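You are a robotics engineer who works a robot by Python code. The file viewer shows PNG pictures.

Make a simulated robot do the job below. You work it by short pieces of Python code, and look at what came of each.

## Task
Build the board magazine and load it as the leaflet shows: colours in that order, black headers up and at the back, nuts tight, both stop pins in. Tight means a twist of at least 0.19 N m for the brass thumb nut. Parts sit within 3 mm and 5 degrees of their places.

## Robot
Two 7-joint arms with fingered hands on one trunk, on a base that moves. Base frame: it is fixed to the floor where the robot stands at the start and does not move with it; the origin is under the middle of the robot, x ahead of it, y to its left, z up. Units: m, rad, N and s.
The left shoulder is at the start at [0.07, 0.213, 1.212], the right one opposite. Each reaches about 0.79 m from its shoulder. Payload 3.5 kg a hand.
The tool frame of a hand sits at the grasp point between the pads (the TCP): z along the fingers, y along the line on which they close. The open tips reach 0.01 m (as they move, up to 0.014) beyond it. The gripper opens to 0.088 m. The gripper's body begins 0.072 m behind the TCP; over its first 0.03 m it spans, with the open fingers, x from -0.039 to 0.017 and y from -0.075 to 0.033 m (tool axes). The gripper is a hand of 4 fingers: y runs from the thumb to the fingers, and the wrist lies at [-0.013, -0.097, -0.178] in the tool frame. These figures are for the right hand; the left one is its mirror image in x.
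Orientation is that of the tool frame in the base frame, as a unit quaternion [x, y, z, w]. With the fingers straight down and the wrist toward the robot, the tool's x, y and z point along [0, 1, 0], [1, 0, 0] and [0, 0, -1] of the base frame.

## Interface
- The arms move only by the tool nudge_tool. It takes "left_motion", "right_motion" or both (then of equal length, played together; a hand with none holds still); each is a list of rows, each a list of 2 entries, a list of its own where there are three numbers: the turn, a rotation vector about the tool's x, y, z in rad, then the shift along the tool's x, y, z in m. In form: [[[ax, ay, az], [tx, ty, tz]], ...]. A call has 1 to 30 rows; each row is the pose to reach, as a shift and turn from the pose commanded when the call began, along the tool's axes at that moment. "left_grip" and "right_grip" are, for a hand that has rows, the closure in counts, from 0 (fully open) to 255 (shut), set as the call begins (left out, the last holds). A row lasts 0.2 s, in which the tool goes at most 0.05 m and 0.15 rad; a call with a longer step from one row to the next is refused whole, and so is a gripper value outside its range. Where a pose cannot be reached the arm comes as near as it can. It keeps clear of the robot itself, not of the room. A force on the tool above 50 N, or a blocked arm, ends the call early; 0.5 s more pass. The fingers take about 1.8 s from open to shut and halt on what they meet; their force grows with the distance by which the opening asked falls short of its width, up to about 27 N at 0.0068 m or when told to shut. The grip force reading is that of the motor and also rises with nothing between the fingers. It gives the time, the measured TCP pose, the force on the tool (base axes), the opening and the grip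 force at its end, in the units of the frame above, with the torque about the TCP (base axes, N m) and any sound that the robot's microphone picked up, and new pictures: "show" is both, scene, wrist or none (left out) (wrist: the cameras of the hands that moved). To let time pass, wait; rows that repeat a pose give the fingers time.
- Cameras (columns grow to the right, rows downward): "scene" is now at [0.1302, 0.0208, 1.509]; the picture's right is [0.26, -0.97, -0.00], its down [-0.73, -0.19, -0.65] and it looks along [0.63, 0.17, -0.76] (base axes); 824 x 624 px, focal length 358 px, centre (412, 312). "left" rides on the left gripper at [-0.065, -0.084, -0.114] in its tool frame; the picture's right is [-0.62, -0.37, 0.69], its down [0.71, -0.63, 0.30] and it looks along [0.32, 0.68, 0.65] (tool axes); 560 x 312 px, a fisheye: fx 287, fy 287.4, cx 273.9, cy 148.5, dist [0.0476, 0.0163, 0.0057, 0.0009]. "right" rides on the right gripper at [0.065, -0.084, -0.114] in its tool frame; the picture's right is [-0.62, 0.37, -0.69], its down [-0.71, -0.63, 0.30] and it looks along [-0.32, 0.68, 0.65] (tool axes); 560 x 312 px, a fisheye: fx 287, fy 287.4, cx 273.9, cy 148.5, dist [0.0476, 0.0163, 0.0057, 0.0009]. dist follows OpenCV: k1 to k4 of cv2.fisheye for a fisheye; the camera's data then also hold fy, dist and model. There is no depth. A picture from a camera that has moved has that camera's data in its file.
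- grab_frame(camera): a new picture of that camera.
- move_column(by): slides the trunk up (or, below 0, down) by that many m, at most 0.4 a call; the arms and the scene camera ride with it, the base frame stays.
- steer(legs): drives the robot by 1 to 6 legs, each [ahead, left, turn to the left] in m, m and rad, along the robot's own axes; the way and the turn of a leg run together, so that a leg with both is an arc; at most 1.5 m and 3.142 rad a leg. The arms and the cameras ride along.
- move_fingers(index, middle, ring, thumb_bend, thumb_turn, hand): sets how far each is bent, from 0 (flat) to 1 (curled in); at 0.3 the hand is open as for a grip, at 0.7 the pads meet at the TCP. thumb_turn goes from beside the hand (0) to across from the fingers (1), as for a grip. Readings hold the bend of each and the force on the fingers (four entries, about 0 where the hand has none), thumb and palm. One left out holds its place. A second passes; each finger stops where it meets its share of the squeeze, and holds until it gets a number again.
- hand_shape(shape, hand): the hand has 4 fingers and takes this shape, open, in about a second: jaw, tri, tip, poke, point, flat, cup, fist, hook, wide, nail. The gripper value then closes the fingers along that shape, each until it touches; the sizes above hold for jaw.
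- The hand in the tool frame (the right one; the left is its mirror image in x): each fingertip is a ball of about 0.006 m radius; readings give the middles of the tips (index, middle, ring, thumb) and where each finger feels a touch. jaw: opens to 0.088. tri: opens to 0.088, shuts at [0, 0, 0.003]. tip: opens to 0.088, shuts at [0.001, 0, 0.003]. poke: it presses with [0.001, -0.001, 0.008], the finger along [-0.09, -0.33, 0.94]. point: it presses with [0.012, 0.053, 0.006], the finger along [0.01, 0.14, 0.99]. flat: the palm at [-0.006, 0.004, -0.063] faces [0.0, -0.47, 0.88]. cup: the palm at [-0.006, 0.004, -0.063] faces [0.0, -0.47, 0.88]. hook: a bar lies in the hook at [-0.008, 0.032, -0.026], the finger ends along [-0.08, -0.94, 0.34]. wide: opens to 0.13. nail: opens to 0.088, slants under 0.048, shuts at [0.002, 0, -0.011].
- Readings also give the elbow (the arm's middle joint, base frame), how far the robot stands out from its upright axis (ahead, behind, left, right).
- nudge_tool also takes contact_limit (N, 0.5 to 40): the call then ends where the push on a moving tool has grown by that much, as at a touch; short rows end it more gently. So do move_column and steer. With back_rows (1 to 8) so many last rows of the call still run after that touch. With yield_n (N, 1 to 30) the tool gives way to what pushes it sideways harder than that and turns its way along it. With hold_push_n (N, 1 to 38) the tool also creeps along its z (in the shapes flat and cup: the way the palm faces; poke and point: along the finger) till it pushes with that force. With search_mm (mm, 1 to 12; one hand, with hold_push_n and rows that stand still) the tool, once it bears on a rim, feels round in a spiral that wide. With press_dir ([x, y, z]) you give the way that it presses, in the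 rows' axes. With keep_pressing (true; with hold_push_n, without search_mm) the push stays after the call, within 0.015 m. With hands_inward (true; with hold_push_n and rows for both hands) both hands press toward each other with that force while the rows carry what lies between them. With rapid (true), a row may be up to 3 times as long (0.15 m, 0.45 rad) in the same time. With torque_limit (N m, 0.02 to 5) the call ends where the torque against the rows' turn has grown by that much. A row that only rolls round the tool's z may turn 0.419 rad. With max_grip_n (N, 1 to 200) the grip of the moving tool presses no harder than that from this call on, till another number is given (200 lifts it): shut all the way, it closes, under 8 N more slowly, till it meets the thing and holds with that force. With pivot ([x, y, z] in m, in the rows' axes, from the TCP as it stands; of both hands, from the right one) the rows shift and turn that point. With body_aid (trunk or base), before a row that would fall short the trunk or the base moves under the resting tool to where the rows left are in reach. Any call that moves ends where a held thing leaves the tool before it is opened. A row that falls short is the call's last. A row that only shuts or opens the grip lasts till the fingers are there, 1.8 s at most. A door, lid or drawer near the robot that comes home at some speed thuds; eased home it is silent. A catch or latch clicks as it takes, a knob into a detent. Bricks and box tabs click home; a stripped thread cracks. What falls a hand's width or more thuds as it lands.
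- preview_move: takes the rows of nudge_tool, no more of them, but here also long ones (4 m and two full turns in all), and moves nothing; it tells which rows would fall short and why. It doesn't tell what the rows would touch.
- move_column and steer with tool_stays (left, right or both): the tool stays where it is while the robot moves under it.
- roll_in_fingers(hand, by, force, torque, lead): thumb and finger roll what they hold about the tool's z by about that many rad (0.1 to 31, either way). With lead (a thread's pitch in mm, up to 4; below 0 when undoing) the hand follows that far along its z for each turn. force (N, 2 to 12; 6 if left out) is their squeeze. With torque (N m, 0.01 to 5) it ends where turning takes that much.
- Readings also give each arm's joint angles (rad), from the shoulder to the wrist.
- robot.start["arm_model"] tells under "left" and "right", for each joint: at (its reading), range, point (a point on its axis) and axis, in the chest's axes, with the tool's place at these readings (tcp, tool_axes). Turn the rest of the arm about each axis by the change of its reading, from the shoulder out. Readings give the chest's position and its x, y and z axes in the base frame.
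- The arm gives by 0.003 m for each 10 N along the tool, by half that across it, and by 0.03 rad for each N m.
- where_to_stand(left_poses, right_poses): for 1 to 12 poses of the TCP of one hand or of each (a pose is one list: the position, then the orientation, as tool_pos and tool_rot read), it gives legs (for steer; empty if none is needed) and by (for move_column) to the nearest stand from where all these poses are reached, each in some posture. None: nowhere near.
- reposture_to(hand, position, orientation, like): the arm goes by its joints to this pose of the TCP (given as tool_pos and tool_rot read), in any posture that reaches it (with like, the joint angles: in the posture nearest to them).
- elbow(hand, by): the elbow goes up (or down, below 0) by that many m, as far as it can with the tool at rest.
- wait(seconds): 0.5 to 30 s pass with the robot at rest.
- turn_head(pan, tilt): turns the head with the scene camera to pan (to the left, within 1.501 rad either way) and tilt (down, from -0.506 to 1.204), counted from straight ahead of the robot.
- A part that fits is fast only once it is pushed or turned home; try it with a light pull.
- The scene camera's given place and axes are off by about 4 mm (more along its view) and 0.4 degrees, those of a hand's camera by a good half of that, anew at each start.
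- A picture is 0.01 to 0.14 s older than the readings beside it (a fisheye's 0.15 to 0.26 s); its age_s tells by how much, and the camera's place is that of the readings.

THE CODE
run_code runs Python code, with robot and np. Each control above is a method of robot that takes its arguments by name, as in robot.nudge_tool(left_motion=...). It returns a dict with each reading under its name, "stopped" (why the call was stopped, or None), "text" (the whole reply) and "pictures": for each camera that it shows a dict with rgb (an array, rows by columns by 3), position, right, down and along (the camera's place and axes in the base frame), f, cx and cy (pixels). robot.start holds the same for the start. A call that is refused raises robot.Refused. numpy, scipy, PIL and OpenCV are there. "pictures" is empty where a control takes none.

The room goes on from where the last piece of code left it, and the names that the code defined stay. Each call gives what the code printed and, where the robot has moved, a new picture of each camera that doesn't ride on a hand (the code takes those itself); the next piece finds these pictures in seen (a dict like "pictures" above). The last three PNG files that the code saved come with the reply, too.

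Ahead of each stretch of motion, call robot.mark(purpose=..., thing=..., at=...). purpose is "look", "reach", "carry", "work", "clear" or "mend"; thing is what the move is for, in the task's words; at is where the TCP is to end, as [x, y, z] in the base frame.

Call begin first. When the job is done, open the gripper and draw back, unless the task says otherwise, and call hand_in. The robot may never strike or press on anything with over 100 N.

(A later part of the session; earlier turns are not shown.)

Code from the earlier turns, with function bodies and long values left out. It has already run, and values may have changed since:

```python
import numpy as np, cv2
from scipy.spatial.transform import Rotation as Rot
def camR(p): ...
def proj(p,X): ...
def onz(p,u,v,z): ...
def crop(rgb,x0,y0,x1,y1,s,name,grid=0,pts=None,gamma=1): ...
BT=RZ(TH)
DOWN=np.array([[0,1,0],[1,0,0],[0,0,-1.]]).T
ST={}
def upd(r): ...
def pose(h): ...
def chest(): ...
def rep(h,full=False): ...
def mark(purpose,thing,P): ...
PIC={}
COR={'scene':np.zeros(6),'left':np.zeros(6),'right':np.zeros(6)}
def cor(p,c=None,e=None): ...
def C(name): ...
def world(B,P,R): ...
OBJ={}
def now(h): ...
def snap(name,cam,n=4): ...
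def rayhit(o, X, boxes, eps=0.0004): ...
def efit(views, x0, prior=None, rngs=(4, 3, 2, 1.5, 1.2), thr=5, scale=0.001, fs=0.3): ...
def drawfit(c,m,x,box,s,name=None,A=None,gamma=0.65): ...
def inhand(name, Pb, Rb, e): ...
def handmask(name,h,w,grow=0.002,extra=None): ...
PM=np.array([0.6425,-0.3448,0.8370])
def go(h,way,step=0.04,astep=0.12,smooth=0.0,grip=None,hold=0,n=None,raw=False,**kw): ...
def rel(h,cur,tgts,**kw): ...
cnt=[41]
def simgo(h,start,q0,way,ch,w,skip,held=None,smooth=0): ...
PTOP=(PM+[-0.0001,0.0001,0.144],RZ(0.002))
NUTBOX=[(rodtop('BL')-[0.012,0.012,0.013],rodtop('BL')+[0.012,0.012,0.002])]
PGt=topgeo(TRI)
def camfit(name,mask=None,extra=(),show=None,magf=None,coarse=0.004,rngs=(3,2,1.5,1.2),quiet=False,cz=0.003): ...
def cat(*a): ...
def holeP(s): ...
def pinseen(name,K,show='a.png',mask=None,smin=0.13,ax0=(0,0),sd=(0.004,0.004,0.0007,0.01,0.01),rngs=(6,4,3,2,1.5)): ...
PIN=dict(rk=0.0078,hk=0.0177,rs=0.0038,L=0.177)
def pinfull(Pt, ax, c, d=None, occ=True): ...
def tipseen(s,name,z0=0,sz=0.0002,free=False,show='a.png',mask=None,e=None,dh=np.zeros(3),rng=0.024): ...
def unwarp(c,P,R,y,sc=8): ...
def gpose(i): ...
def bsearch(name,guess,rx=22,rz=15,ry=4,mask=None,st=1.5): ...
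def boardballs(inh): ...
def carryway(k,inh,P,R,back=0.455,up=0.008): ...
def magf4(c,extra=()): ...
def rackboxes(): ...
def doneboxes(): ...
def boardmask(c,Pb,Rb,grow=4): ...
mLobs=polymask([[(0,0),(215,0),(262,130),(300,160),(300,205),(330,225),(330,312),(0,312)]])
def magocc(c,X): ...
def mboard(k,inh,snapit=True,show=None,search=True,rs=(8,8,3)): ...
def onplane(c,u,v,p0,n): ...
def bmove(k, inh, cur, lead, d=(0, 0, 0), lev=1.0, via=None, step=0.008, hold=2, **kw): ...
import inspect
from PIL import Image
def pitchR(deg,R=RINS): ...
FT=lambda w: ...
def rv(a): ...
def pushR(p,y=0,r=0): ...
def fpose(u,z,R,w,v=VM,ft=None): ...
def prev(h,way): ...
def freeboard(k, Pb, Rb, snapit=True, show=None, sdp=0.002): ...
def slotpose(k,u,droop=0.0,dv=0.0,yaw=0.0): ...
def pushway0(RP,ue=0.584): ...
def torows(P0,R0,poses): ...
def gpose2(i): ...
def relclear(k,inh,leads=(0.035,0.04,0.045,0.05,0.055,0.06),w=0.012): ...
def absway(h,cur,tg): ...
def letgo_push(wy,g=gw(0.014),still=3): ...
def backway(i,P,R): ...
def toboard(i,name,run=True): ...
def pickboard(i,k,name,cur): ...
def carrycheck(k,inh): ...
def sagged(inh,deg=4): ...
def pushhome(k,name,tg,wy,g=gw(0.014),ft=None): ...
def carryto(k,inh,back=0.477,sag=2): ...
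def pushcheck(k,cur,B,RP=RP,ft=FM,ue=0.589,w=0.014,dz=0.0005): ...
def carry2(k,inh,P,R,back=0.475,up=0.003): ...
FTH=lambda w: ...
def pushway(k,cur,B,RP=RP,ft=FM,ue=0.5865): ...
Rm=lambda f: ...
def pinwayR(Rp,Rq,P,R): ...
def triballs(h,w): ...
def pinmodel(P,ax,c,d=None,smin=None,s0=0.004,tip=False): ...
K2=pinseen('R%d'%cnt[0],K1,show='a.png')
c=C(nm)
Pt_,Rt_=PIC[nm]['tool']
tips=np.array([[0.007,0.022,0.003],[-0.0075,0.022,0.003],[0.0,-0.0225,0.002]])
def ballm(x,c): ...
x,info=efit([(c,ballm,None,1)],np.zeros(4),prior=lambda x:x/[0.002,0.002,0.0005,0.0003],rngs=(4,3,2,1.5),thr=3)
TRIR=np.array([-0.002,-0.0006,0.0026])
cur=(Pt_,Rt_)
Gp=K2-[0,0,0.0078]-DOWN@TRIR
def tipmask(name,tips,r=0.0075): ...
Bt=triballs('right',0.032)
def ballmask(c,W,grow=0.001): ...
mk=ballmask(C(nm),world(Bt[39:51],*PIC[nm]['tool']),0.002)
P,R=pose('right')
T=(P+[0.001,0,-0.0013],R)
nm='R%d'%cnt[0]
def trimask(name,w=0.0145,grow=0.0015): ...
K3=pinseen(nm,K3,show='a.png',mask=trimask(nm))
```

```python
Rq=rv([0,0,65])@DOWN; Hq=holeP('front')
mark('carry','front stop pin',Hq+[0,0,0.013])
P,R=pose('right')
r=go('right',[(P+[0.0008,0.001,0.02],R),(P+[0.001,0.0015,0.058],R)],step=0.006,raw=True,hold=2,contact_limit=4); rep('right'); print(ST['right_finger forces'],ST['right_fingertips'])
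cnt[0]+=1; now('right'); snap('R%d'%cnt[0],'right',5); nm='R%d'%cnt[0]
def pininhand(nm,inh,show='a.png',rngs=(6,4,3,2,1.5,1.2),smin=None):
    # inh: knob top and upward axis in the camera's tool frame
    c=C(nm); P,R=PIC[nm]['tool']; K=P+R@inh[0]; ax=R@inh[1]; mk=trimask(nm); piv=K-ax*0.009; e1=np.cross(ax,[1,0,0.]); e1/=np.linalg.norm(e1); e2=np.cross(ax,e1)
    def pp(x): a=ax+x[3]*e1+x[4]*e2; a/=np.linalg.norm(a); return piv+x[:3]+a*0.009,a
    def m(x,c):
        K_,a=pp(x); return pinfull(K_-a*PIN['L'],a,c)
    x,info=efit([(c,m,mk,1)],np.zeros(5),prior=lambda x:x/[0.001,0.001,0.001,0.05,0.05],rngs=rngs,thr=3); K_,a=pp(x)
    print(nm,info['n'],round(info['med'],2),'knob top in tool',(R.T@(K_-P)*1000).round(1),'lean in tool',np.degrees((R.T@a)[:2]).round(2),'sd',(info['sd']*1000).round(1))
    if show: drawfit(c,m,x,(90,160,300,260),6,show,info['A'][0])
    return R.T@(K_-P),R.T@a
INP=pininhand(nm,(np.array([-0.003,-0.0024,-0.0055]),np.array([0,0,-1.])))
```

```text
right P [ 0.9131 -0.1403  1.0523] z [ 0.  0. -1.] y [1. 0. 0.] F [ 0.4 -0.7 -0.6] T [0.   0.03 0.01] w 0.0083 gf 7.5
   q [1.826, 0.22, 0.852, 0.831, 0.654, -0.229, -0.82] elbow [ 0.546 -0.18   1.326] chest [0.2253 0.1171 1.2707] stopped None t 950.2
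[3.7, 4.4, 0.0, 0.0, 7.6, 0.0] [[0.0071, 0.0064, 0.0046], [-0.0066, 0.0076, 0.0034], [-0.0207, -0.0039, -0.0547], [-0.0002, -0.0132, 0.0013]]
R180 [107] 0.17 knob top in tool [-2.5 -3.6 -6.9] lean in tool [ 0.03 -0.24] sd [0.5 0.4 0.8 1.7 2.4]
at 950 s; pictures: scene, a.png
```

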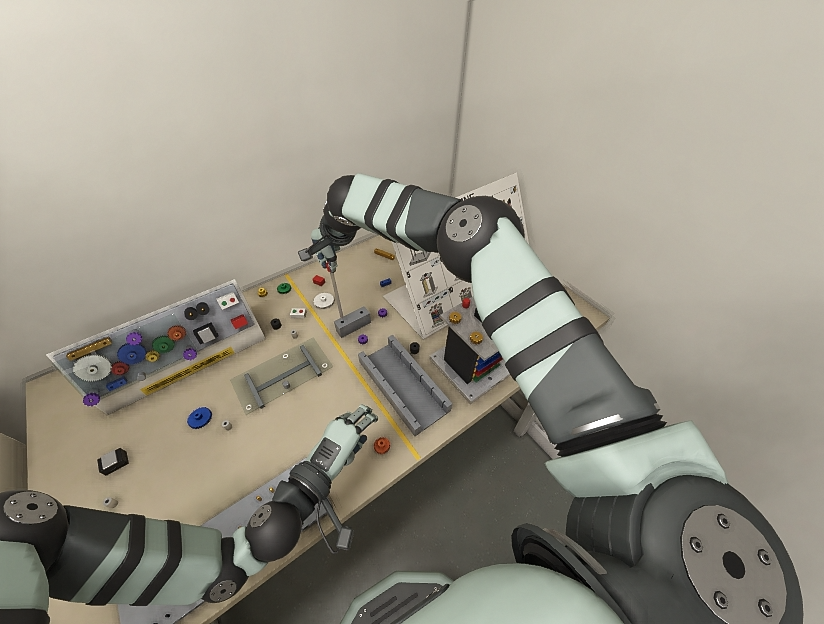

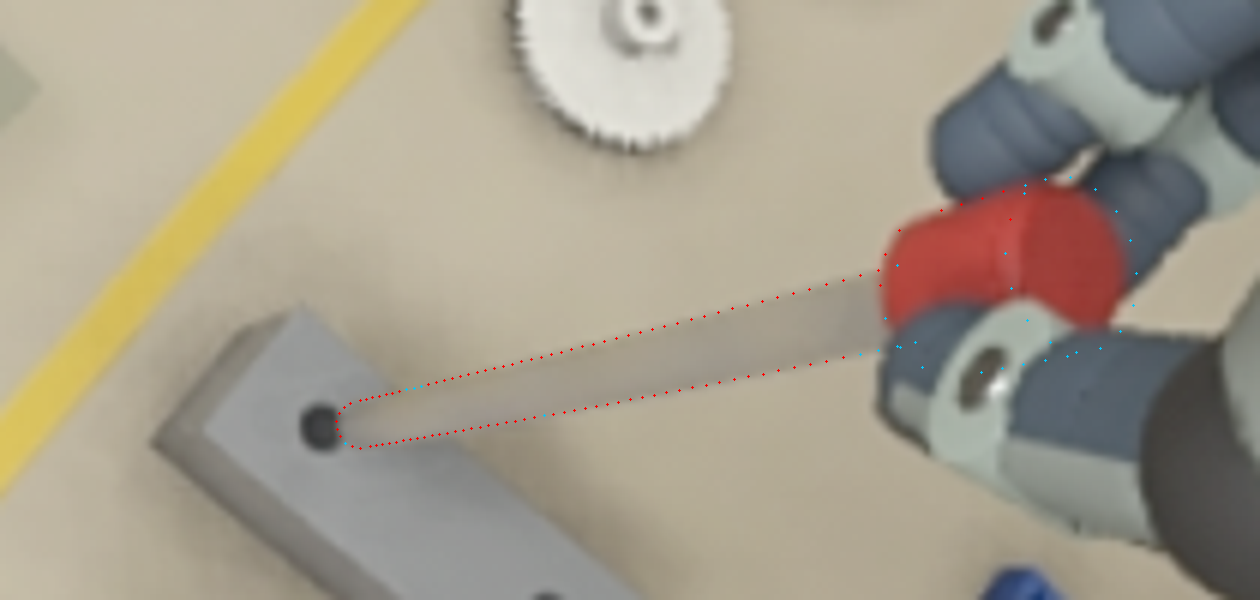

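```python
def pinballs(inh): return np.array([[*(inh[0]-inh[1]*s),0.004] for s in np.linspace(0.02,0.175,14)])
def toolforpin(Pt,R,inh): return Pt+[0,0,PIN['L']]-R@inh[0],R
P,R=pose('right'); Te=toolforpin(Hq+[0,0,0.015],Rq,INP)
way=[(P+[-0.035,-0.004,0.06],R),(Te[0]+[0.13,0.16,0.005],rv([0,0,25])@DOWN),(Te[0]+[0.015,0.075,0.018],rv([0,0,52])@DOWN),(Te[0]+[0,0.008,0.01],Rq),Te]
OBJ.pop('pinL',None)
s=simgo('right',(P,R),ST['right_joint angles'],way,chest(),0.0161,[],held=pinballs(INP),smooth=0.7); print(s[:3],{k:v[:2] for k,v in s[3].items()}); t=prev('right',way+[(Te[0]-[0,0,0.176],Rq)]); print(t,Te[0])
assert t.startswith('every') and min(v[0] for v in s[3].values())>0.0125
r=go('right',way,step=0.022,astep=0.08,smooth=0.7,hold=3,raw=True); rep('right'); print(ST['right_finger forces'],ST['right_fingertips'])
cnt[0]+=1; now('left'); now('right'); snap('L%d'%cnt[0],'left',5); snap('R%d'%cnt[0],'right',5); nm='R%d'%cnt[0]
INP=pininhand(nm,INP)
im=np.vstack([PIC['L%d'%cnt[0]]['rgb'],PIC['R%d'%cnt[0]]['rgb']]); Image.fromarray(im.astype(np.uint8)).resize((1120,1248)).save('c.png')
```

```text
(array([ 2.7378,  1.1461,  0.4978,  1.4613,  1.2865, -0.9559, -2.5209]), np.float64(0.0001), np.float64(0.18)) {'pinblock': (0.035, 0.04), 'nutBL': (0.055, 0.71), 'tplate': (0.014, 1.0), 'rodFL': (0.022, 0.88), 'rodBL': (0.065, 0.71), 'colL': (0.037, 0.92), 'nutFL': (0.016, 0.88), 'in5': (0.034, 1.0), 'thandle': (0.027, 1.0), 'rodFR': (0.049, 1.0), 'colR': (0.044, 1.0), 'nutFR': (0.04, 1.0), 'in4': (0.058, 1.0)}
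every row is in reach [ 0.5813 -0.3405  1.1755]
right P [ 0.5823 -0.3409  1.1743] z [ 0.006 -0.002 -1.   ] y [0.423 0.906 0.   ] F [ 0.9 -0.4 -0.6] T [ 0.02 -0.03 -0.01] w 0.0083 gf 8.0
   q [2.726, 1.168, 0.55, 1.463, 1.335, -0.93, -2.543] elbow [ 0.307 -0.375  1.38 ] chest [0.2245 0.1155 1.2697] stopped None t 955.9
[3.8, 4.6, 0.0, 0.0, 7.4, 0.1] [[0.0071, 0.0064, 0.0046], [-0.0066, 0.0076, 0.0034], [-0.0207, -0.0039, -0.0547], [-0.0002, -0.0132, 0.0013]]
R181 [113] 0.1 knob top in tool [-2.9 -3.2 -6.7] lean in tool [0.07 0.36] sd [0.5 0.3 0.7 1.4 2.3]
at 956 s; pictures: scene, a.png, c.png
```

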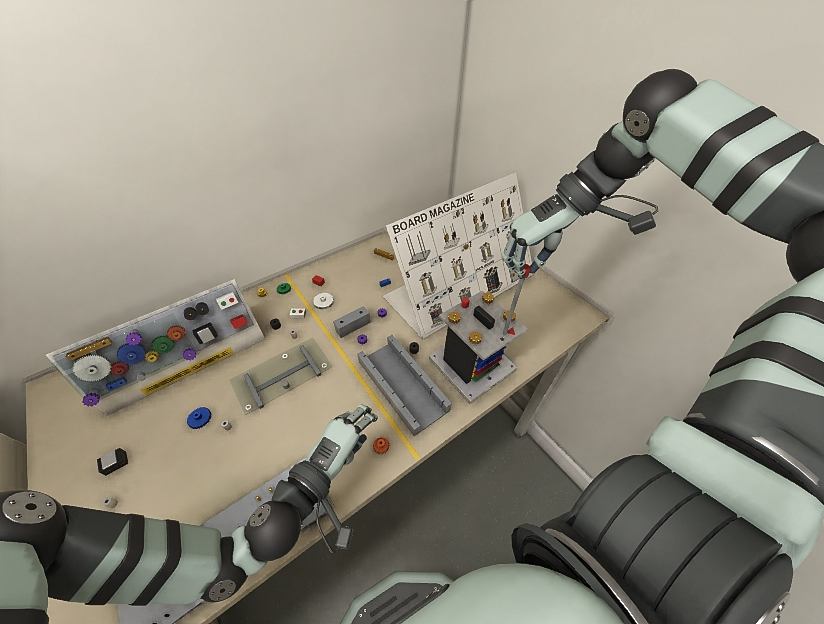

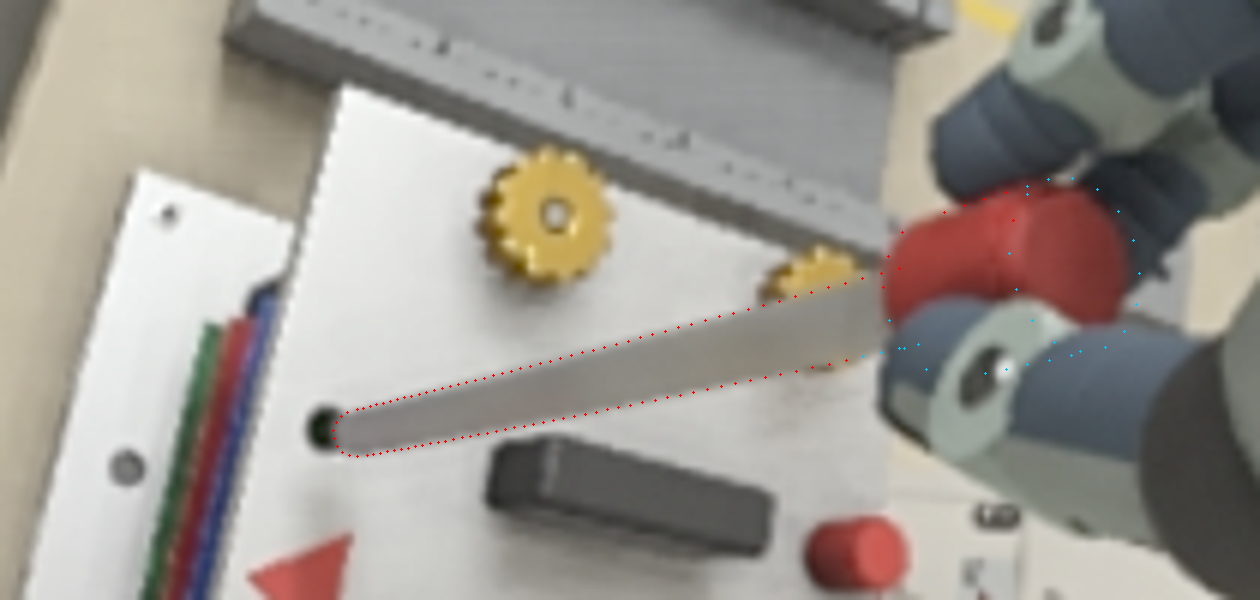

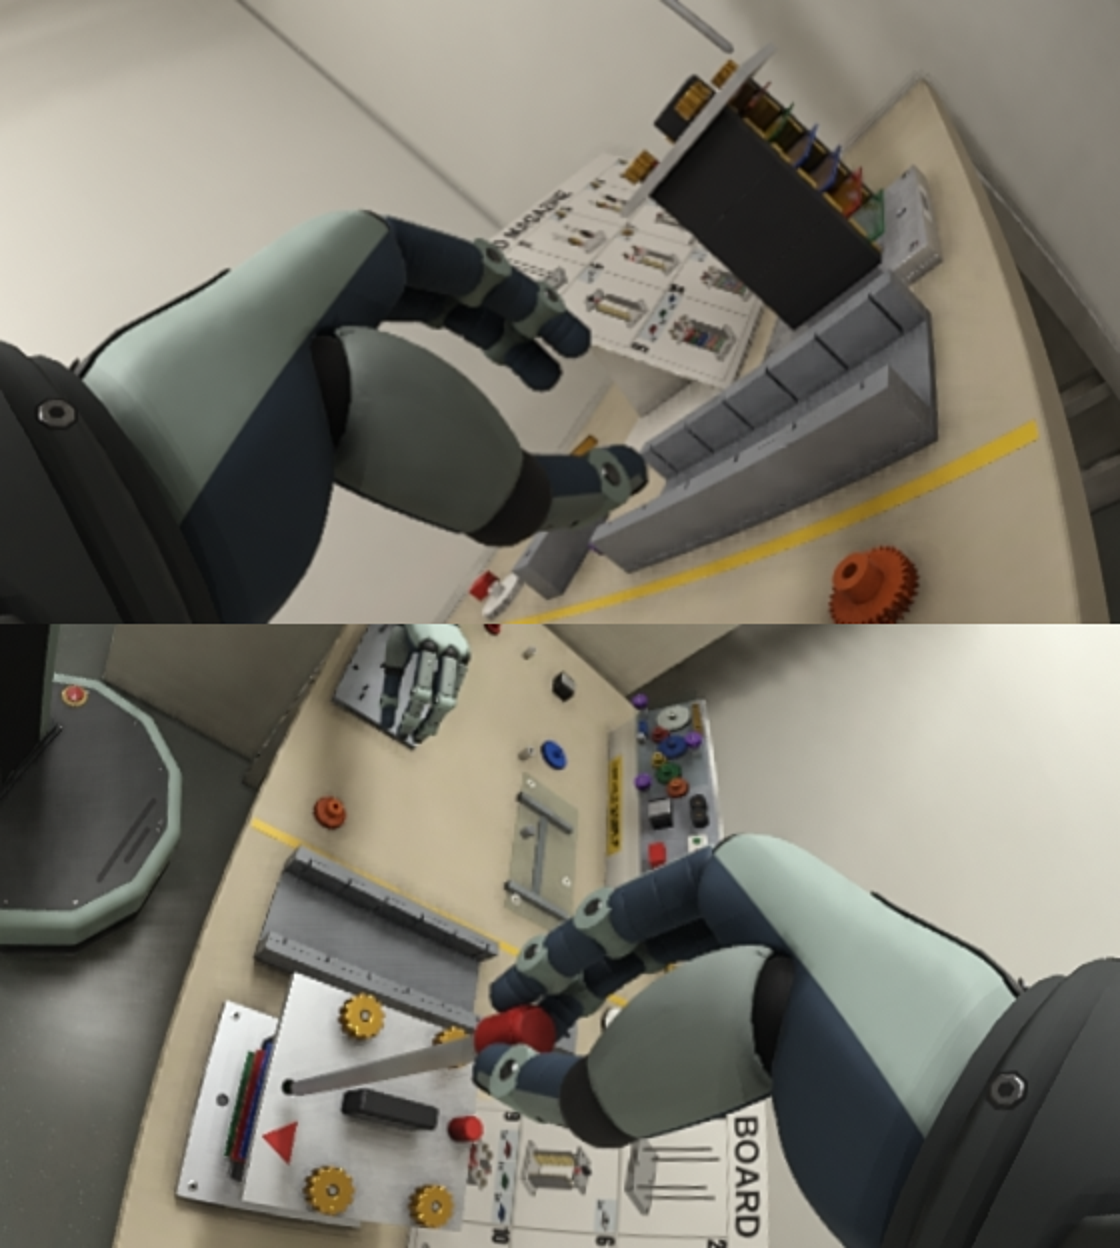

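```python
def linemask(c,K,ax,rad=0.006):
    return ballmask(c,np.array([[*(K-ax*s),rad if s>0.022 else 0.01] for s in np.linspace(0,PIN['L'],50)]),0.001)
def mpinR(inh,snapit=True,show=('a.png','b.png'),boxes=((320,0,480,130),(80,150,300,312))):
    if snapit: cnt[0]+=1; now('left'); now('right'); snap('L%d'%cnt[0],'left',5); snap('R%d'%cnt[0],'right',5)
    a,b='L%d'%cnt[0],'R%d'%cnt[0]; P,R=PIC[b]['tool']; K=P+R@inh[0]; ax=R@inh[1]; ex=NUTBOX+rackboxes()+doneboxes()
    hr=trimask(b); hl=mLobs|ballmask(C(a),world(triballs('right',0.0145),P,R),0.003); mr=hr|linemask(C(b),K,ax); ml=hl|linemask(C(a),K,ax)
    cL,eL=camfit(a,ml,ex,magf=magf4); cR,eR=camfit(b,mr,ex,magf=magf4); P1,R1=inhand(b,K,np.eye(3),eR)[1]; K=P1+R1@inh[0]; ax=R1@inh[1]
    cams=[(lambda x,j=j,q=q: cor(PIC[q],COR[PIC[q]['cam']],x[5+6*j:11+6*j])) for j,q in enumerate((a,b))]
    def pp(x): a_=ax+[x[3],x[4],0]; a_=a_/np.linalg.norm(a_); return K+x[:3]-a_*PIN['L'],a_
    def pm(x,c):
        X,T,V=pinfull(*pp(x),c)
        V=V&~rayhit(PTOP[1].T@(c['position']-PTOP[0]),(X-PTOP[0])@PTOP[1],PGt[2],0.0)&(X[:,2]>PM[2]); return X,T,V
    mg=lambda x,c: magf4(c,ex); x0=np.r_[np.zeros(5),eL,eR]; sd=np.r_[[0.001]*3,0.015,0.015,[.002,.002,.002,.003,.003,.003]*2]
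    x,info=efit([(cams[0],mg,ml,1),(cams[1],mg,mr,1),(cams[0],pm,hl,1),(cams[1],pm,hr,1)],x0,prior=lambda x:(x-x0)/sd,rngs=(3,2,1.5,1.2),thr=3)
    Pt,a_=pp(x); H=holeP('front'); cur=inhand(b,K,np.eye(3),x[11:17])[1]; inh=(cur[1].T@(Pt+a_*PIN['L']-cur[0]),cur[1].T@a_)
    at=lambda z: ((Pt+a_*(z-Pt[2])/a_[2]-H)[:2]*1000).round(2)
    print('n',info['n'],'med',round(info['med'],2),'tip',((Pt-H)*1000).round(2),'over base',round((Pt[2]-PM[2])*1000,1),'lean',np.degrees(a_[:2]).round(2),'at plate',at(H[2]-0.004),'at base',at(PM[2]),'knob top in tool',(inh[0]*1000).round(1))
    if show:
        for j,(f,box,sc) in enumerate(zip(show,boxes,(7,5))): drawfit(cams[j](x),lambda x,c: cat(mg(x,c),pm(x,c)),x,box,sc,f)
    return inh,cur,(Pt,a_)
INP,cur,PN=mpinR(INP,snapit=False)
```

```text
L181 n [292] med 0.199 [ 11.9   3.1   0.4   0.2   5.6 -24.5]
R181 n [281] med 0.152 [-2.2 -1.9  0.2  2.3  0.8  2.1]
n [300, 283, 38, 110] med 0.15 tip [ 0.79 -1.53 13.67] over base 165.7 lean [-0.31  0.29] at plate [ 0.88 -1.62] at base [ 1.69 -2.37] knob top in tool [-3.5 -2.3 -5.2]
at 956 s; pictures: a.png, b.png
```

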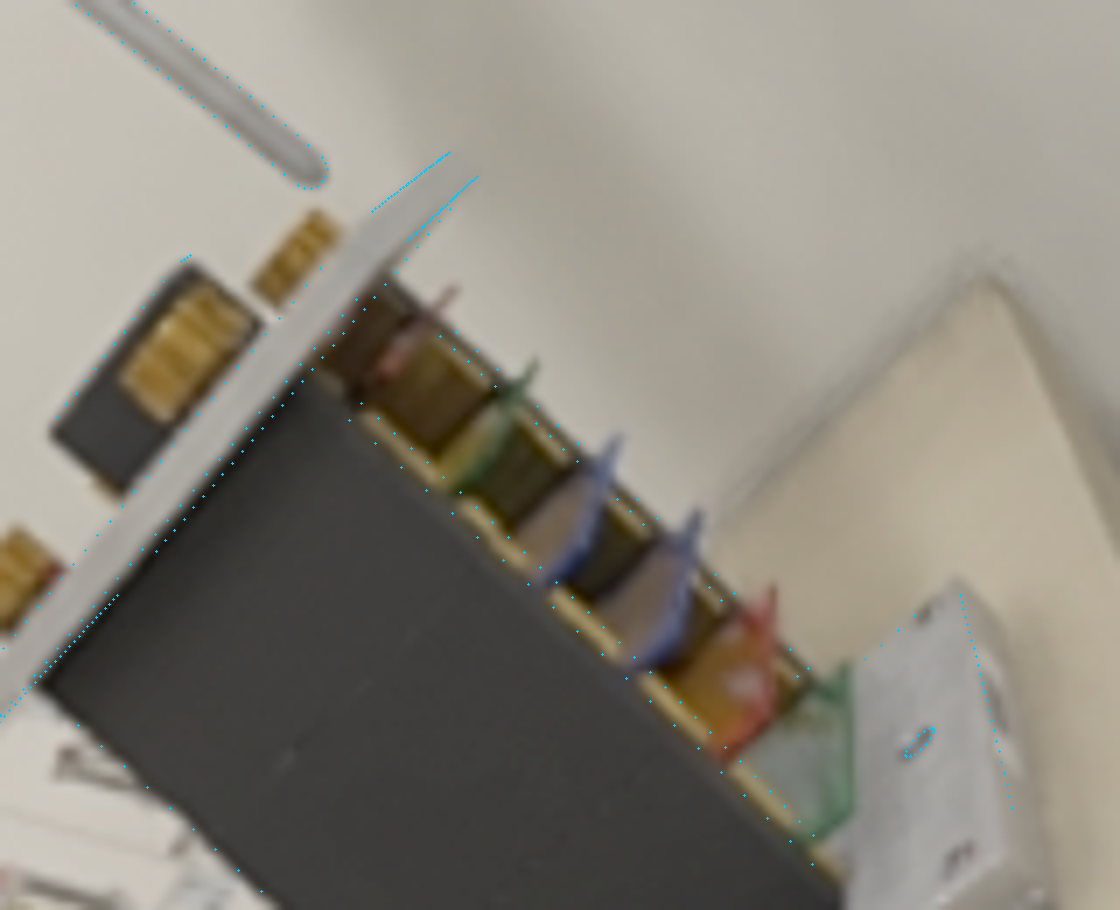

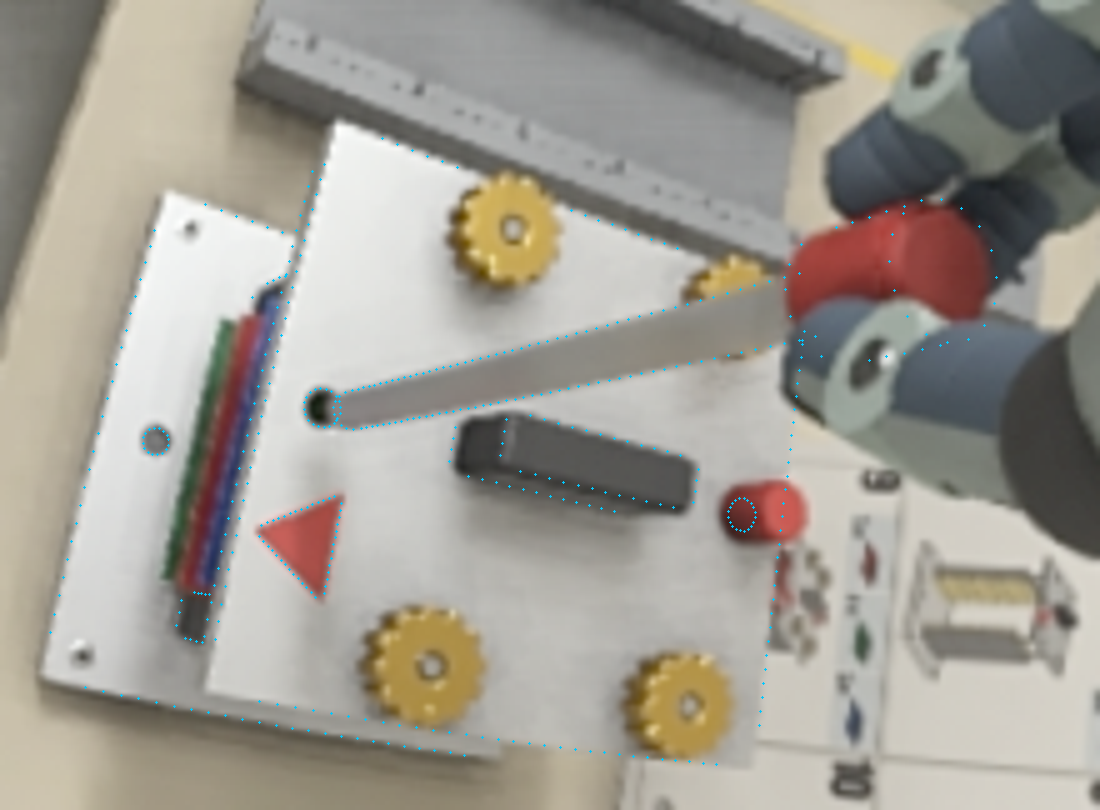

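```python
def pintarget(cur,PN,z,d=(0,0),lev=1.0):
    Pt,a=PN; dR=Rot.from_rotvec(np.cross(a,[0,0,1.])*lev).as_matrix()
    return np.array([Hq[0]+d[0],Hq[1]+d[1],z])+dR@(cur[0]-Pt),dR@cur[1]
tg=[pintarget(cur,PN,z,lev=0.8) for z in (Hq[2]+0.005,Hq[2]-0.012,PM[2]+0.006)]; print([(t[0]-cur[0]).round(4) for t in tg],prev('right',absway('right',cur,tg)))
r=rel('right',cur,tg,step=0.0062,astep=0.02,raw=True,hold=2,contact_limit=2.5); rep('right'); print(ST['right_finger forces'],ST['right_fingertips'])
INP,cur,PN=mpinR(INP,boxes=((330,0,490,140),(60,130,300,312)))
```

```text
[array([-0.    ,  0.0008, -0.0086]), array([-0.    ,  0.0008, -0.0256]), array([-0.    ,  0.0008, -0.1596])] every row is in reach
right P [ 0.5809 -0.3405  1.0158] z [-0.003  0.003 -1.   ] y [0.419 0.908 0.002] F [1.9 0.4 0.7] T [0.   0.   0.01] w 0.0083 gf 7.9
   q [2.388, 1.316, 0.487, 1.566, 0.902, -0.738, -2.482] elbow [ 0.304 -0.39   1.316] chest [0.2249 0.1154 1.2697] stopped None t 962.8
[3.6, 5.2, 0.0, 0.0, 7.2, 0.1] [[0.0071, 0.0064, 0.0046], [-0.007, 0.0089, 0.0029], [-0.0207, -0.0039, -0.0547], [-0.0002, -0.0132, 0.0013]]
L182 n [236] med 0.334 [ 6.3 -6.5  4.   4.  17.6 -1.5]
R182 n [187] med 0.171 [-0.4  0.  -0.1  3.7  4.9  4.5]
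n [250, 187, 60, 34] med 0.21 tip [  -3.34   -0.31 -146.64] over base 5.4 lean [-0.11 -0.28] at plate [-3.61 -1.01] at base [-3.33 -0.28] knob top in tool [-1.5 -5.9 -6.1]
at 963 s; pictures: scene, a.png, b.png
```

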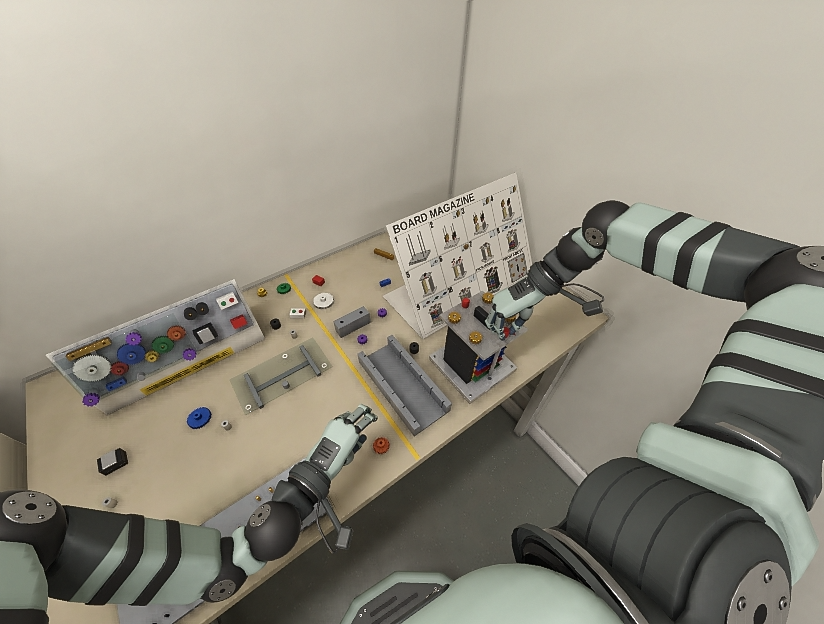

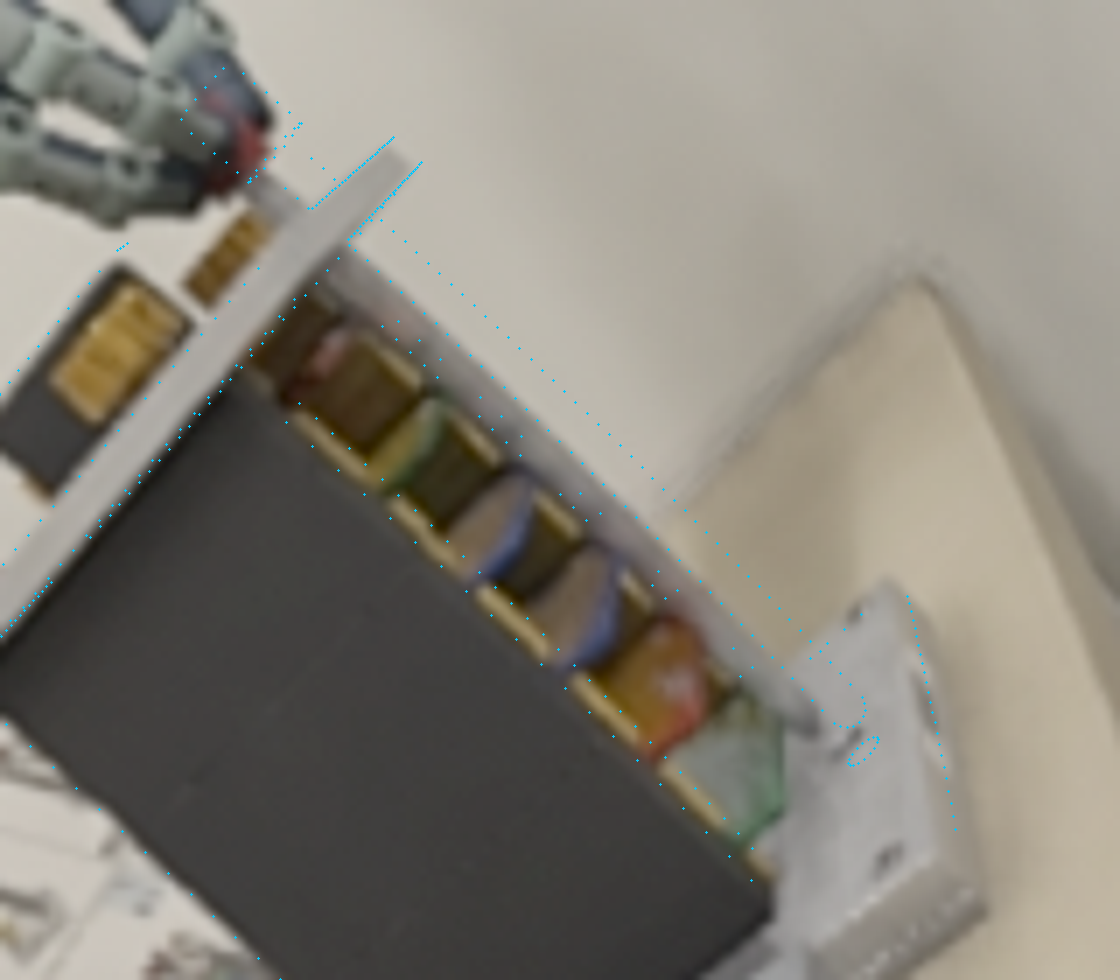

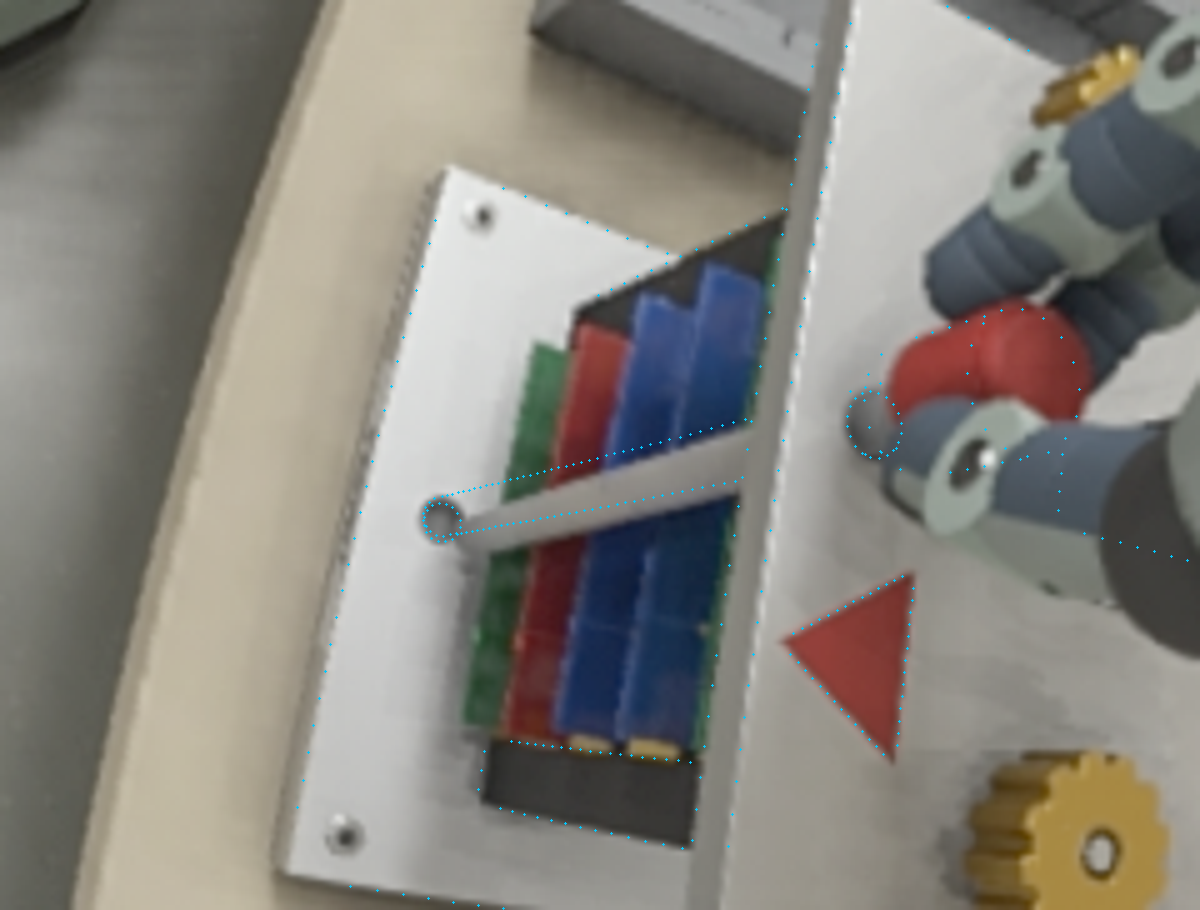

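```python
def tipR(z0,show='a.png',snapit=False):
    if snapit: cnt[0]+=1; now('left'); now('right'); snap('L%d'%cnt[0],'left',5); snap('R%d'%cnt[0],'right',5)
    a,b='L%d'%cnt[0],'R%d'%cnt[0]; P,R=PIC[b]['tool']; K=P+R@INP0[0]; ex=NUTBOX+rackboxes()+doneboxes()
    cR,eR=camfit(b,trimask(b)|linemask(C(b),K,np.array([0,0,1.])),ex,magf=magf4); cur=inhand(b,K,np.eye(3),eR)[1]; K=cur[0]+cur[1]@INP0[0]; z=K[2]-PIN['L']-PM[2]
    print('knob top from the hole',((K-Hq)*1000).round(1),'tip over base',round(z*1000,1))
    x=tipseen('front',b,z0=z if z0 is None else z0,sz=0.0008,e=eR,rng=0.009,show=show)
    u,v=proj(C(a),Hq-[0,0,0.145]); Image.fromarray(crop(C(a)['rgb'],int(u)-30,int(v)-30,int(u)+30,int(v)+30,14,None,gamma=1.3)).save('b.png')
    return cur,x
INP0=(np.array([-0.003,-0.0028,-0.006]),np.array([0,0,-1.]))
cur,x=tipR(None)
```

```text
R182 n [187] med 0.171 [-0.4  0.  -0.1  3.7  4.9  4.5]
knob top from the hole [-1.1  1.  31.7] tip over base 5.3
tip from the hole [-1.1  -5.14 -0.03 -0.81  0.03  0.    0.    0.  ] sd [0.34 0.16 0.79] [81] 0.12
Traceback (most recent call last):
  File "code349", line 10, in <module>
    cur,x=tipR(None)
          ~~~~^^^^^^
  File "code349", line 7, in tipR
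    u,v=proj(C(a),Hq-[0,0,0.145]); Image.fromarray(crop(C(a)['rgb'],int(u)-30,int(v)-30,int(u)+30,int(v)+30,14,None,gamma=1.3)).save('b.png')
                                   ~~~~~~~~~~~~~~~^^^^^^^^^^^^^^^^^^^^^^^^^^^^^^^^^^^^^^^^^^^^^^^^^^^^^^^^^^^^^^^^^^^^^^^^^^^^^
TypeError: a bytes-like object is required, not 'Image'
at 963 s; pictures: a.png
```

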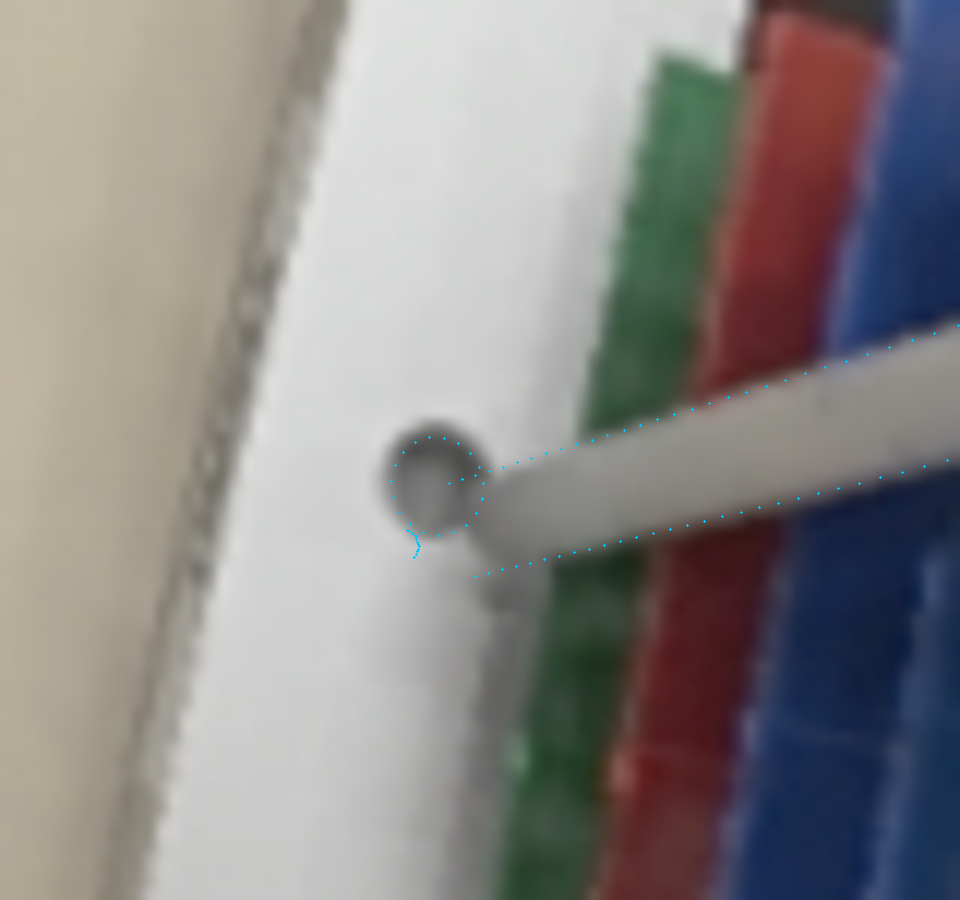

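```python
a,b='L%d'%cnt[0],'R%d'%cnt[0]; eR=np.array([-0.4,0,-0.1,3.7,4.9,4.5])*1e-3; cR=cor(PIC[b],COR['right'],eR); Hb=Hq-[0,0,0.152]; u,v=proj(cR,Hb); x0,y0=int(u)-35,int(v)-40
f=lambda X,Y:(x0+(X+0.5)/12-0.5,y0+(Y+0.5)/12-0.5)
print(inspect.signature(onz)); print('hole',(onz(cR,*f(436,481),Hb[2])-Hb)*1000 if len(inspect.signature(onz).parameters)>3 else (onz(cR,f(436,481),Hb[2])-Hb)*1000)
oz=lambda c,p,z: onz(c,*p,z) if len(inspect.signature(onz).parameters)>3 else onz(c,p,z)
print('cone base',((oz(cR,f(517,516),Hb[2]+0.0093)-Hb)*1000).round(1))
u,v=proj(C(a),Hb+[0,0,0.007]); crop(C(a)['rgb'],int(u)-30,int(v)-30,int(u)+30,int(v)+30,15,'b.png',gamma=1.3); print(int(u)-30,int(v)-30)
print(proj(C(a),np.array([Hb,Hb+[0.001,0,0],Hb+[0,0.001,0],Hb+[0,0,0.001]])).round(2))
```

```text
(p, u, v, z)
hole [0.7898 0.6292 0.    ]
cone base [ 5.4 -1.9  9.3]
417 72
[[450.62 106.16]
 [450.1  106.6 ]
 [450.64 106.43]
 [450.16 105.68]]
at 963 s; pictures: b.png
```

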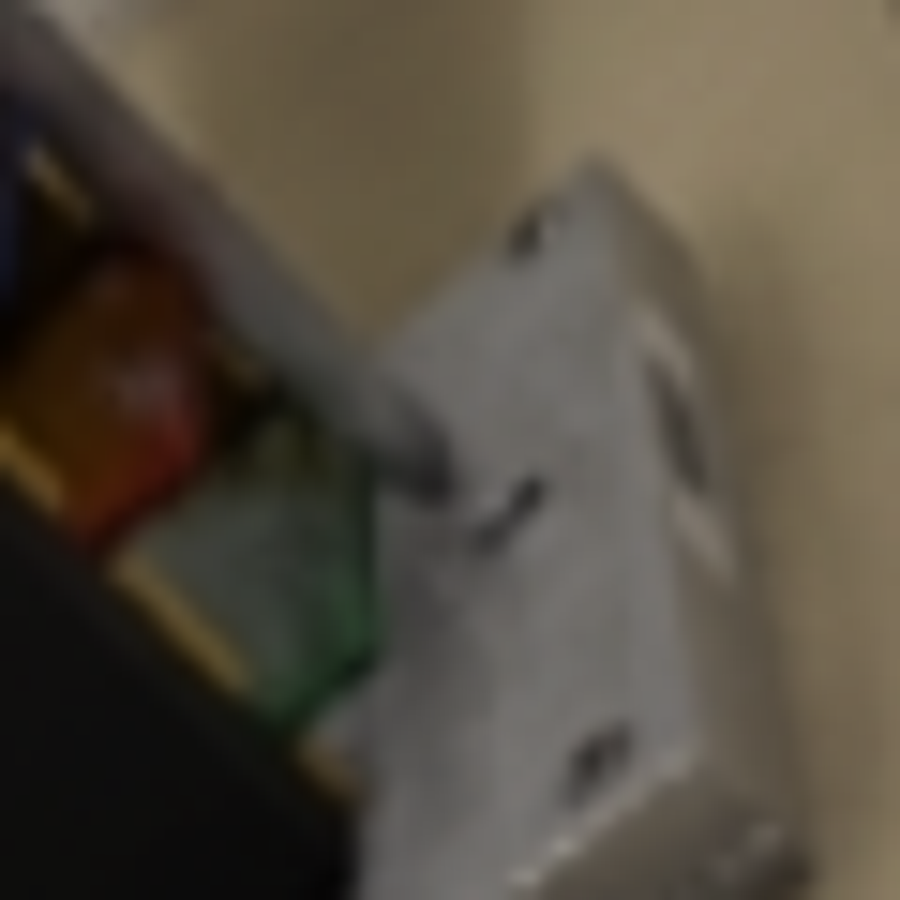

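```python
def swingR(dx,shift,dz,gain=0.5):
    P,R=pose('right'); Q=Rot.from_rotvec(np.cross([0,0,-1.],np.r_[dx,0])/0.17*gain).as_matrix()
    r=go('right',[(P+np.r_[shift,dz],Q@R)],n=2,raw=True,hold=3,contact_limit=4); rep('right'); print(ST['right_finger forces'],(BT.T@np.array(ST['right_mean force'])).round(2)); return r
def looktip():
    cnt[0]+=1; now('left'); now('right'); snap('L%d'%cnt[0],'left',6); snap('R%d'%cnt[0],'right',6)
    a,b='L%d'%cnt[0],'R%d'%cnt[0]; P,R=PIC[b]['tool']; K=P+R@INP0[0]; ex=NUTBOX+rackboxes()+doneboxes()
    cR,eR=camfit(b,trimask(b)|linemask(C(b),K,np.array([0,0,1.])),ex,magf=magf4); cur=inhand(b,K,np.eye(3),eR)[1]; K=cur[0]+cur[1]@INP0[0]; z=K[2]-PIN['L']-PM[2]
    print('knob top from the hole',((K-Hq)*1000).round(1),'tip over base',round(z*1000,1))
    u,v=proj(cR,Hb); i1=crop(cR['rgb'],int(u)-20,int(v)-25,int(u)+30,int(v)+25,14,None,gamma=1.3); o=(int(u)-20,int(v)-25)
    print('a centred cone base would be at',((proj(cR,Hb+[0.0008,0.0006,z+0.004])-o+0.5)*14).round(),'per mm u,v',((proj(cR,np.array([Hb+[0.001,0,0],Hb+[0,0.001,0]]))-proj(cR,Hb))*14).round(1))
    i2=crop(C(a)['rgb'],425,80,475,130,14,None,gamma=1.1); Image.fromarray(np.hstack([np.array(i1),np.array(i2)])).save('a.png'); return cur
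r=swingR(np.array([-0.0042,0.0025]),np.array([0.001,-0.0006]),-0.0015)
cur=looktip()
```

```text
right P [ 0.5815 -0.3415  1.0133] z [-0.011  0.009 -1.   ] y [0.419 0.908 0.003] F [-0.1 -0.5 -0.1] T [-0.02 -0.03  0.03] w 0.0083 gf 8.2
   q [2.368, 1.304, 0.489, 1.553, 0.888, -0.754, -2.475] elbow [ 0.308 -0.391  1.316] chest [0.2246 0.1152 1.2697] stopped None t 964.0
[3.7, 4.7, 0.1, 0.0, 7.6, 0.0] [ 0.3  -0.34 -0.29]
R183 n [187] med 0.166 [-0.7  0.6 -0.2  2.8  5.2  3.6]
knob top from the hole [-0.3  1.  30.2] tip over base 3.8
a centred cone base would be at [349. 344.] per mm u,v [[ 12.5   3.5]
 [  2.8 -13.2]]
at 964 s; pictures: scene, a.png
```

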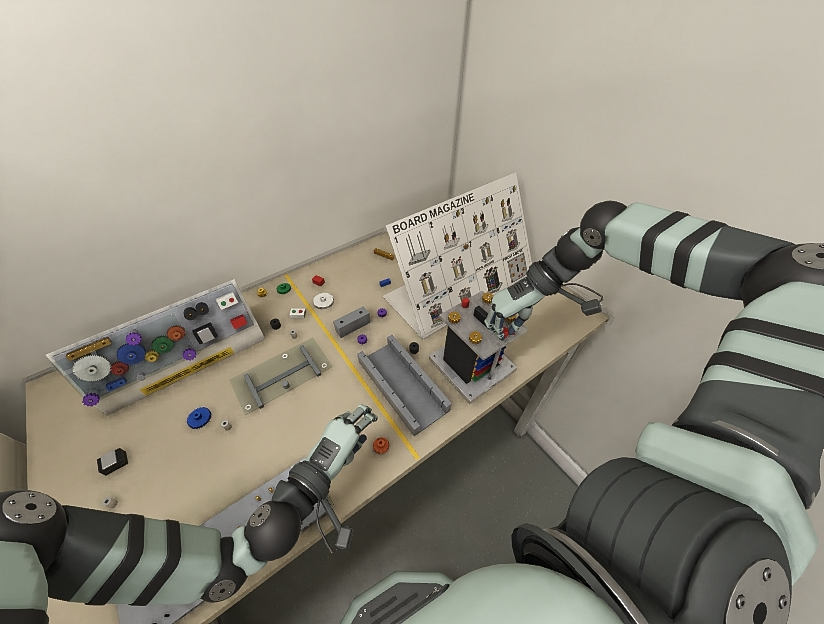

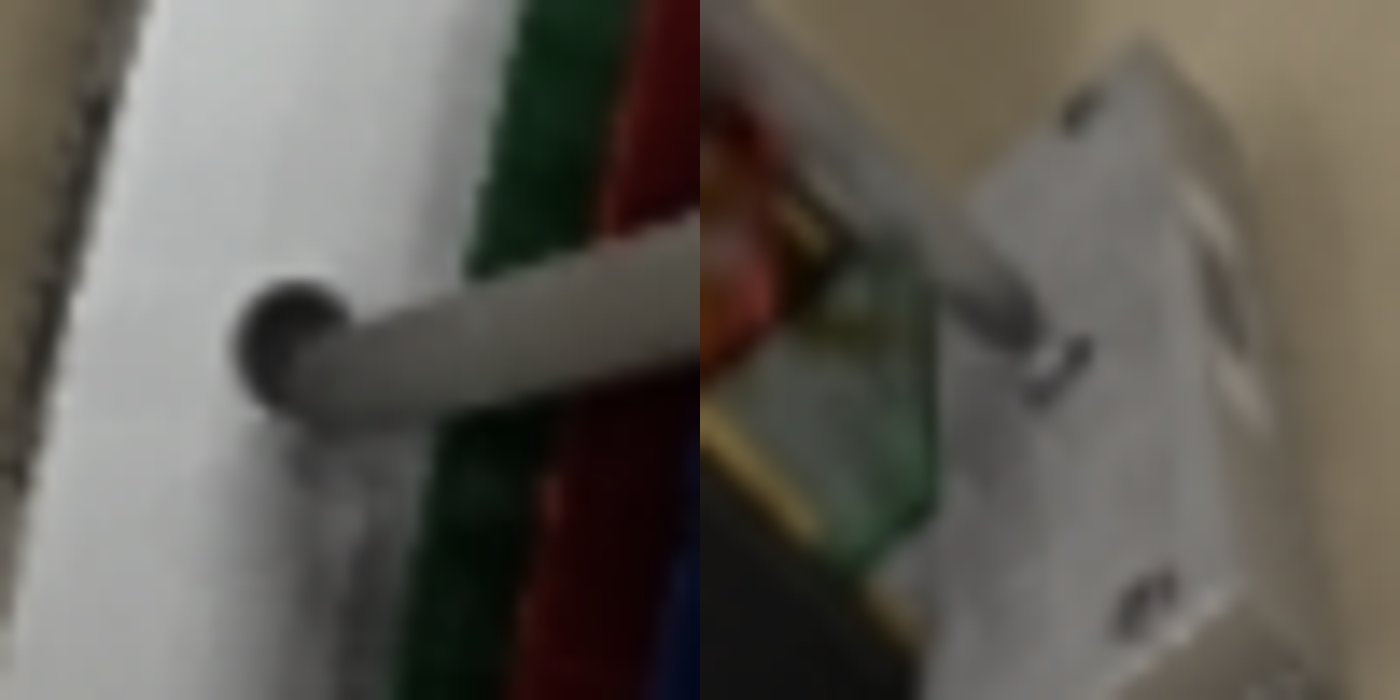

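```python
P,R=pose('right'); Q=Rot.from_rotvec(np.cross([0,0,-1.],[0,0.0015,0])/0.17).as_matrix()
r=go('right',[(P+[0,-0.0004,-0.002],Q@R),(P+[0,-0.0004,-0.0145],Q@R)],step=0.002,raw=True,hold=2,contact_limit=3); rep('right'); print(ST['right_finger forces'],ST['right_fingertips'])
cur=looktip()
im=np.vstack([PIC['L%d'%cnt[0]]['rgb'],PIC['R%d'%cnt[0]]['rgb']]); Image.fromarray(im.astype(np.uint8)).resize((1120,1248)).save('c.png')
```

```text
STOPPED stopped in row 10 (right hand): the force on the tool changed by as much as was asked; the commanded pose now lies on the row's line, as far along as the tool got
right P [ 0.5823 -0.342   1.0008] z [-0.019  0.017 -1.   ] y [0.421 0.907 0.007] F [-0.1 -0.8  1.9] T [-0.02 -0.02  0.01] w 0.0084 gf 8.0
   q [2.313, 1.29, 0.485, 1.536, 0.834, -0.763, -2.464] elbow [ 0.316 -0.389  1.315] chest [0.2245 0.1154 1.2697] stopped stopped in row 10 (right hand): the force on the tool changed by as much as was asked; the commanded pose now lies on the row's line, as far along as the tool got t 966.4
[3.4, 5.1, 0.1, 0.1, 7.6, 0.1] [[0.0081, 0.0072, 0.0032], [-0.007, 0.0089, 0.0029], [-0.0211, -0.003, -0.0553], [-0.0002, -0.0132, 0.0013]]
R184 n [184] med 0.193 [ 0.6 -1.2  0.1  3.4  2.9  3.6]
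knob top from the hole [-0.1  0.6 17.3] tip over base -9.1
a centred cone base would be at [275. 369.] per mm u,v [[ 12.9   3.6]
 [  2.8 -13.6]]
at 966 s; pictures: scene, a.png, c.png
```

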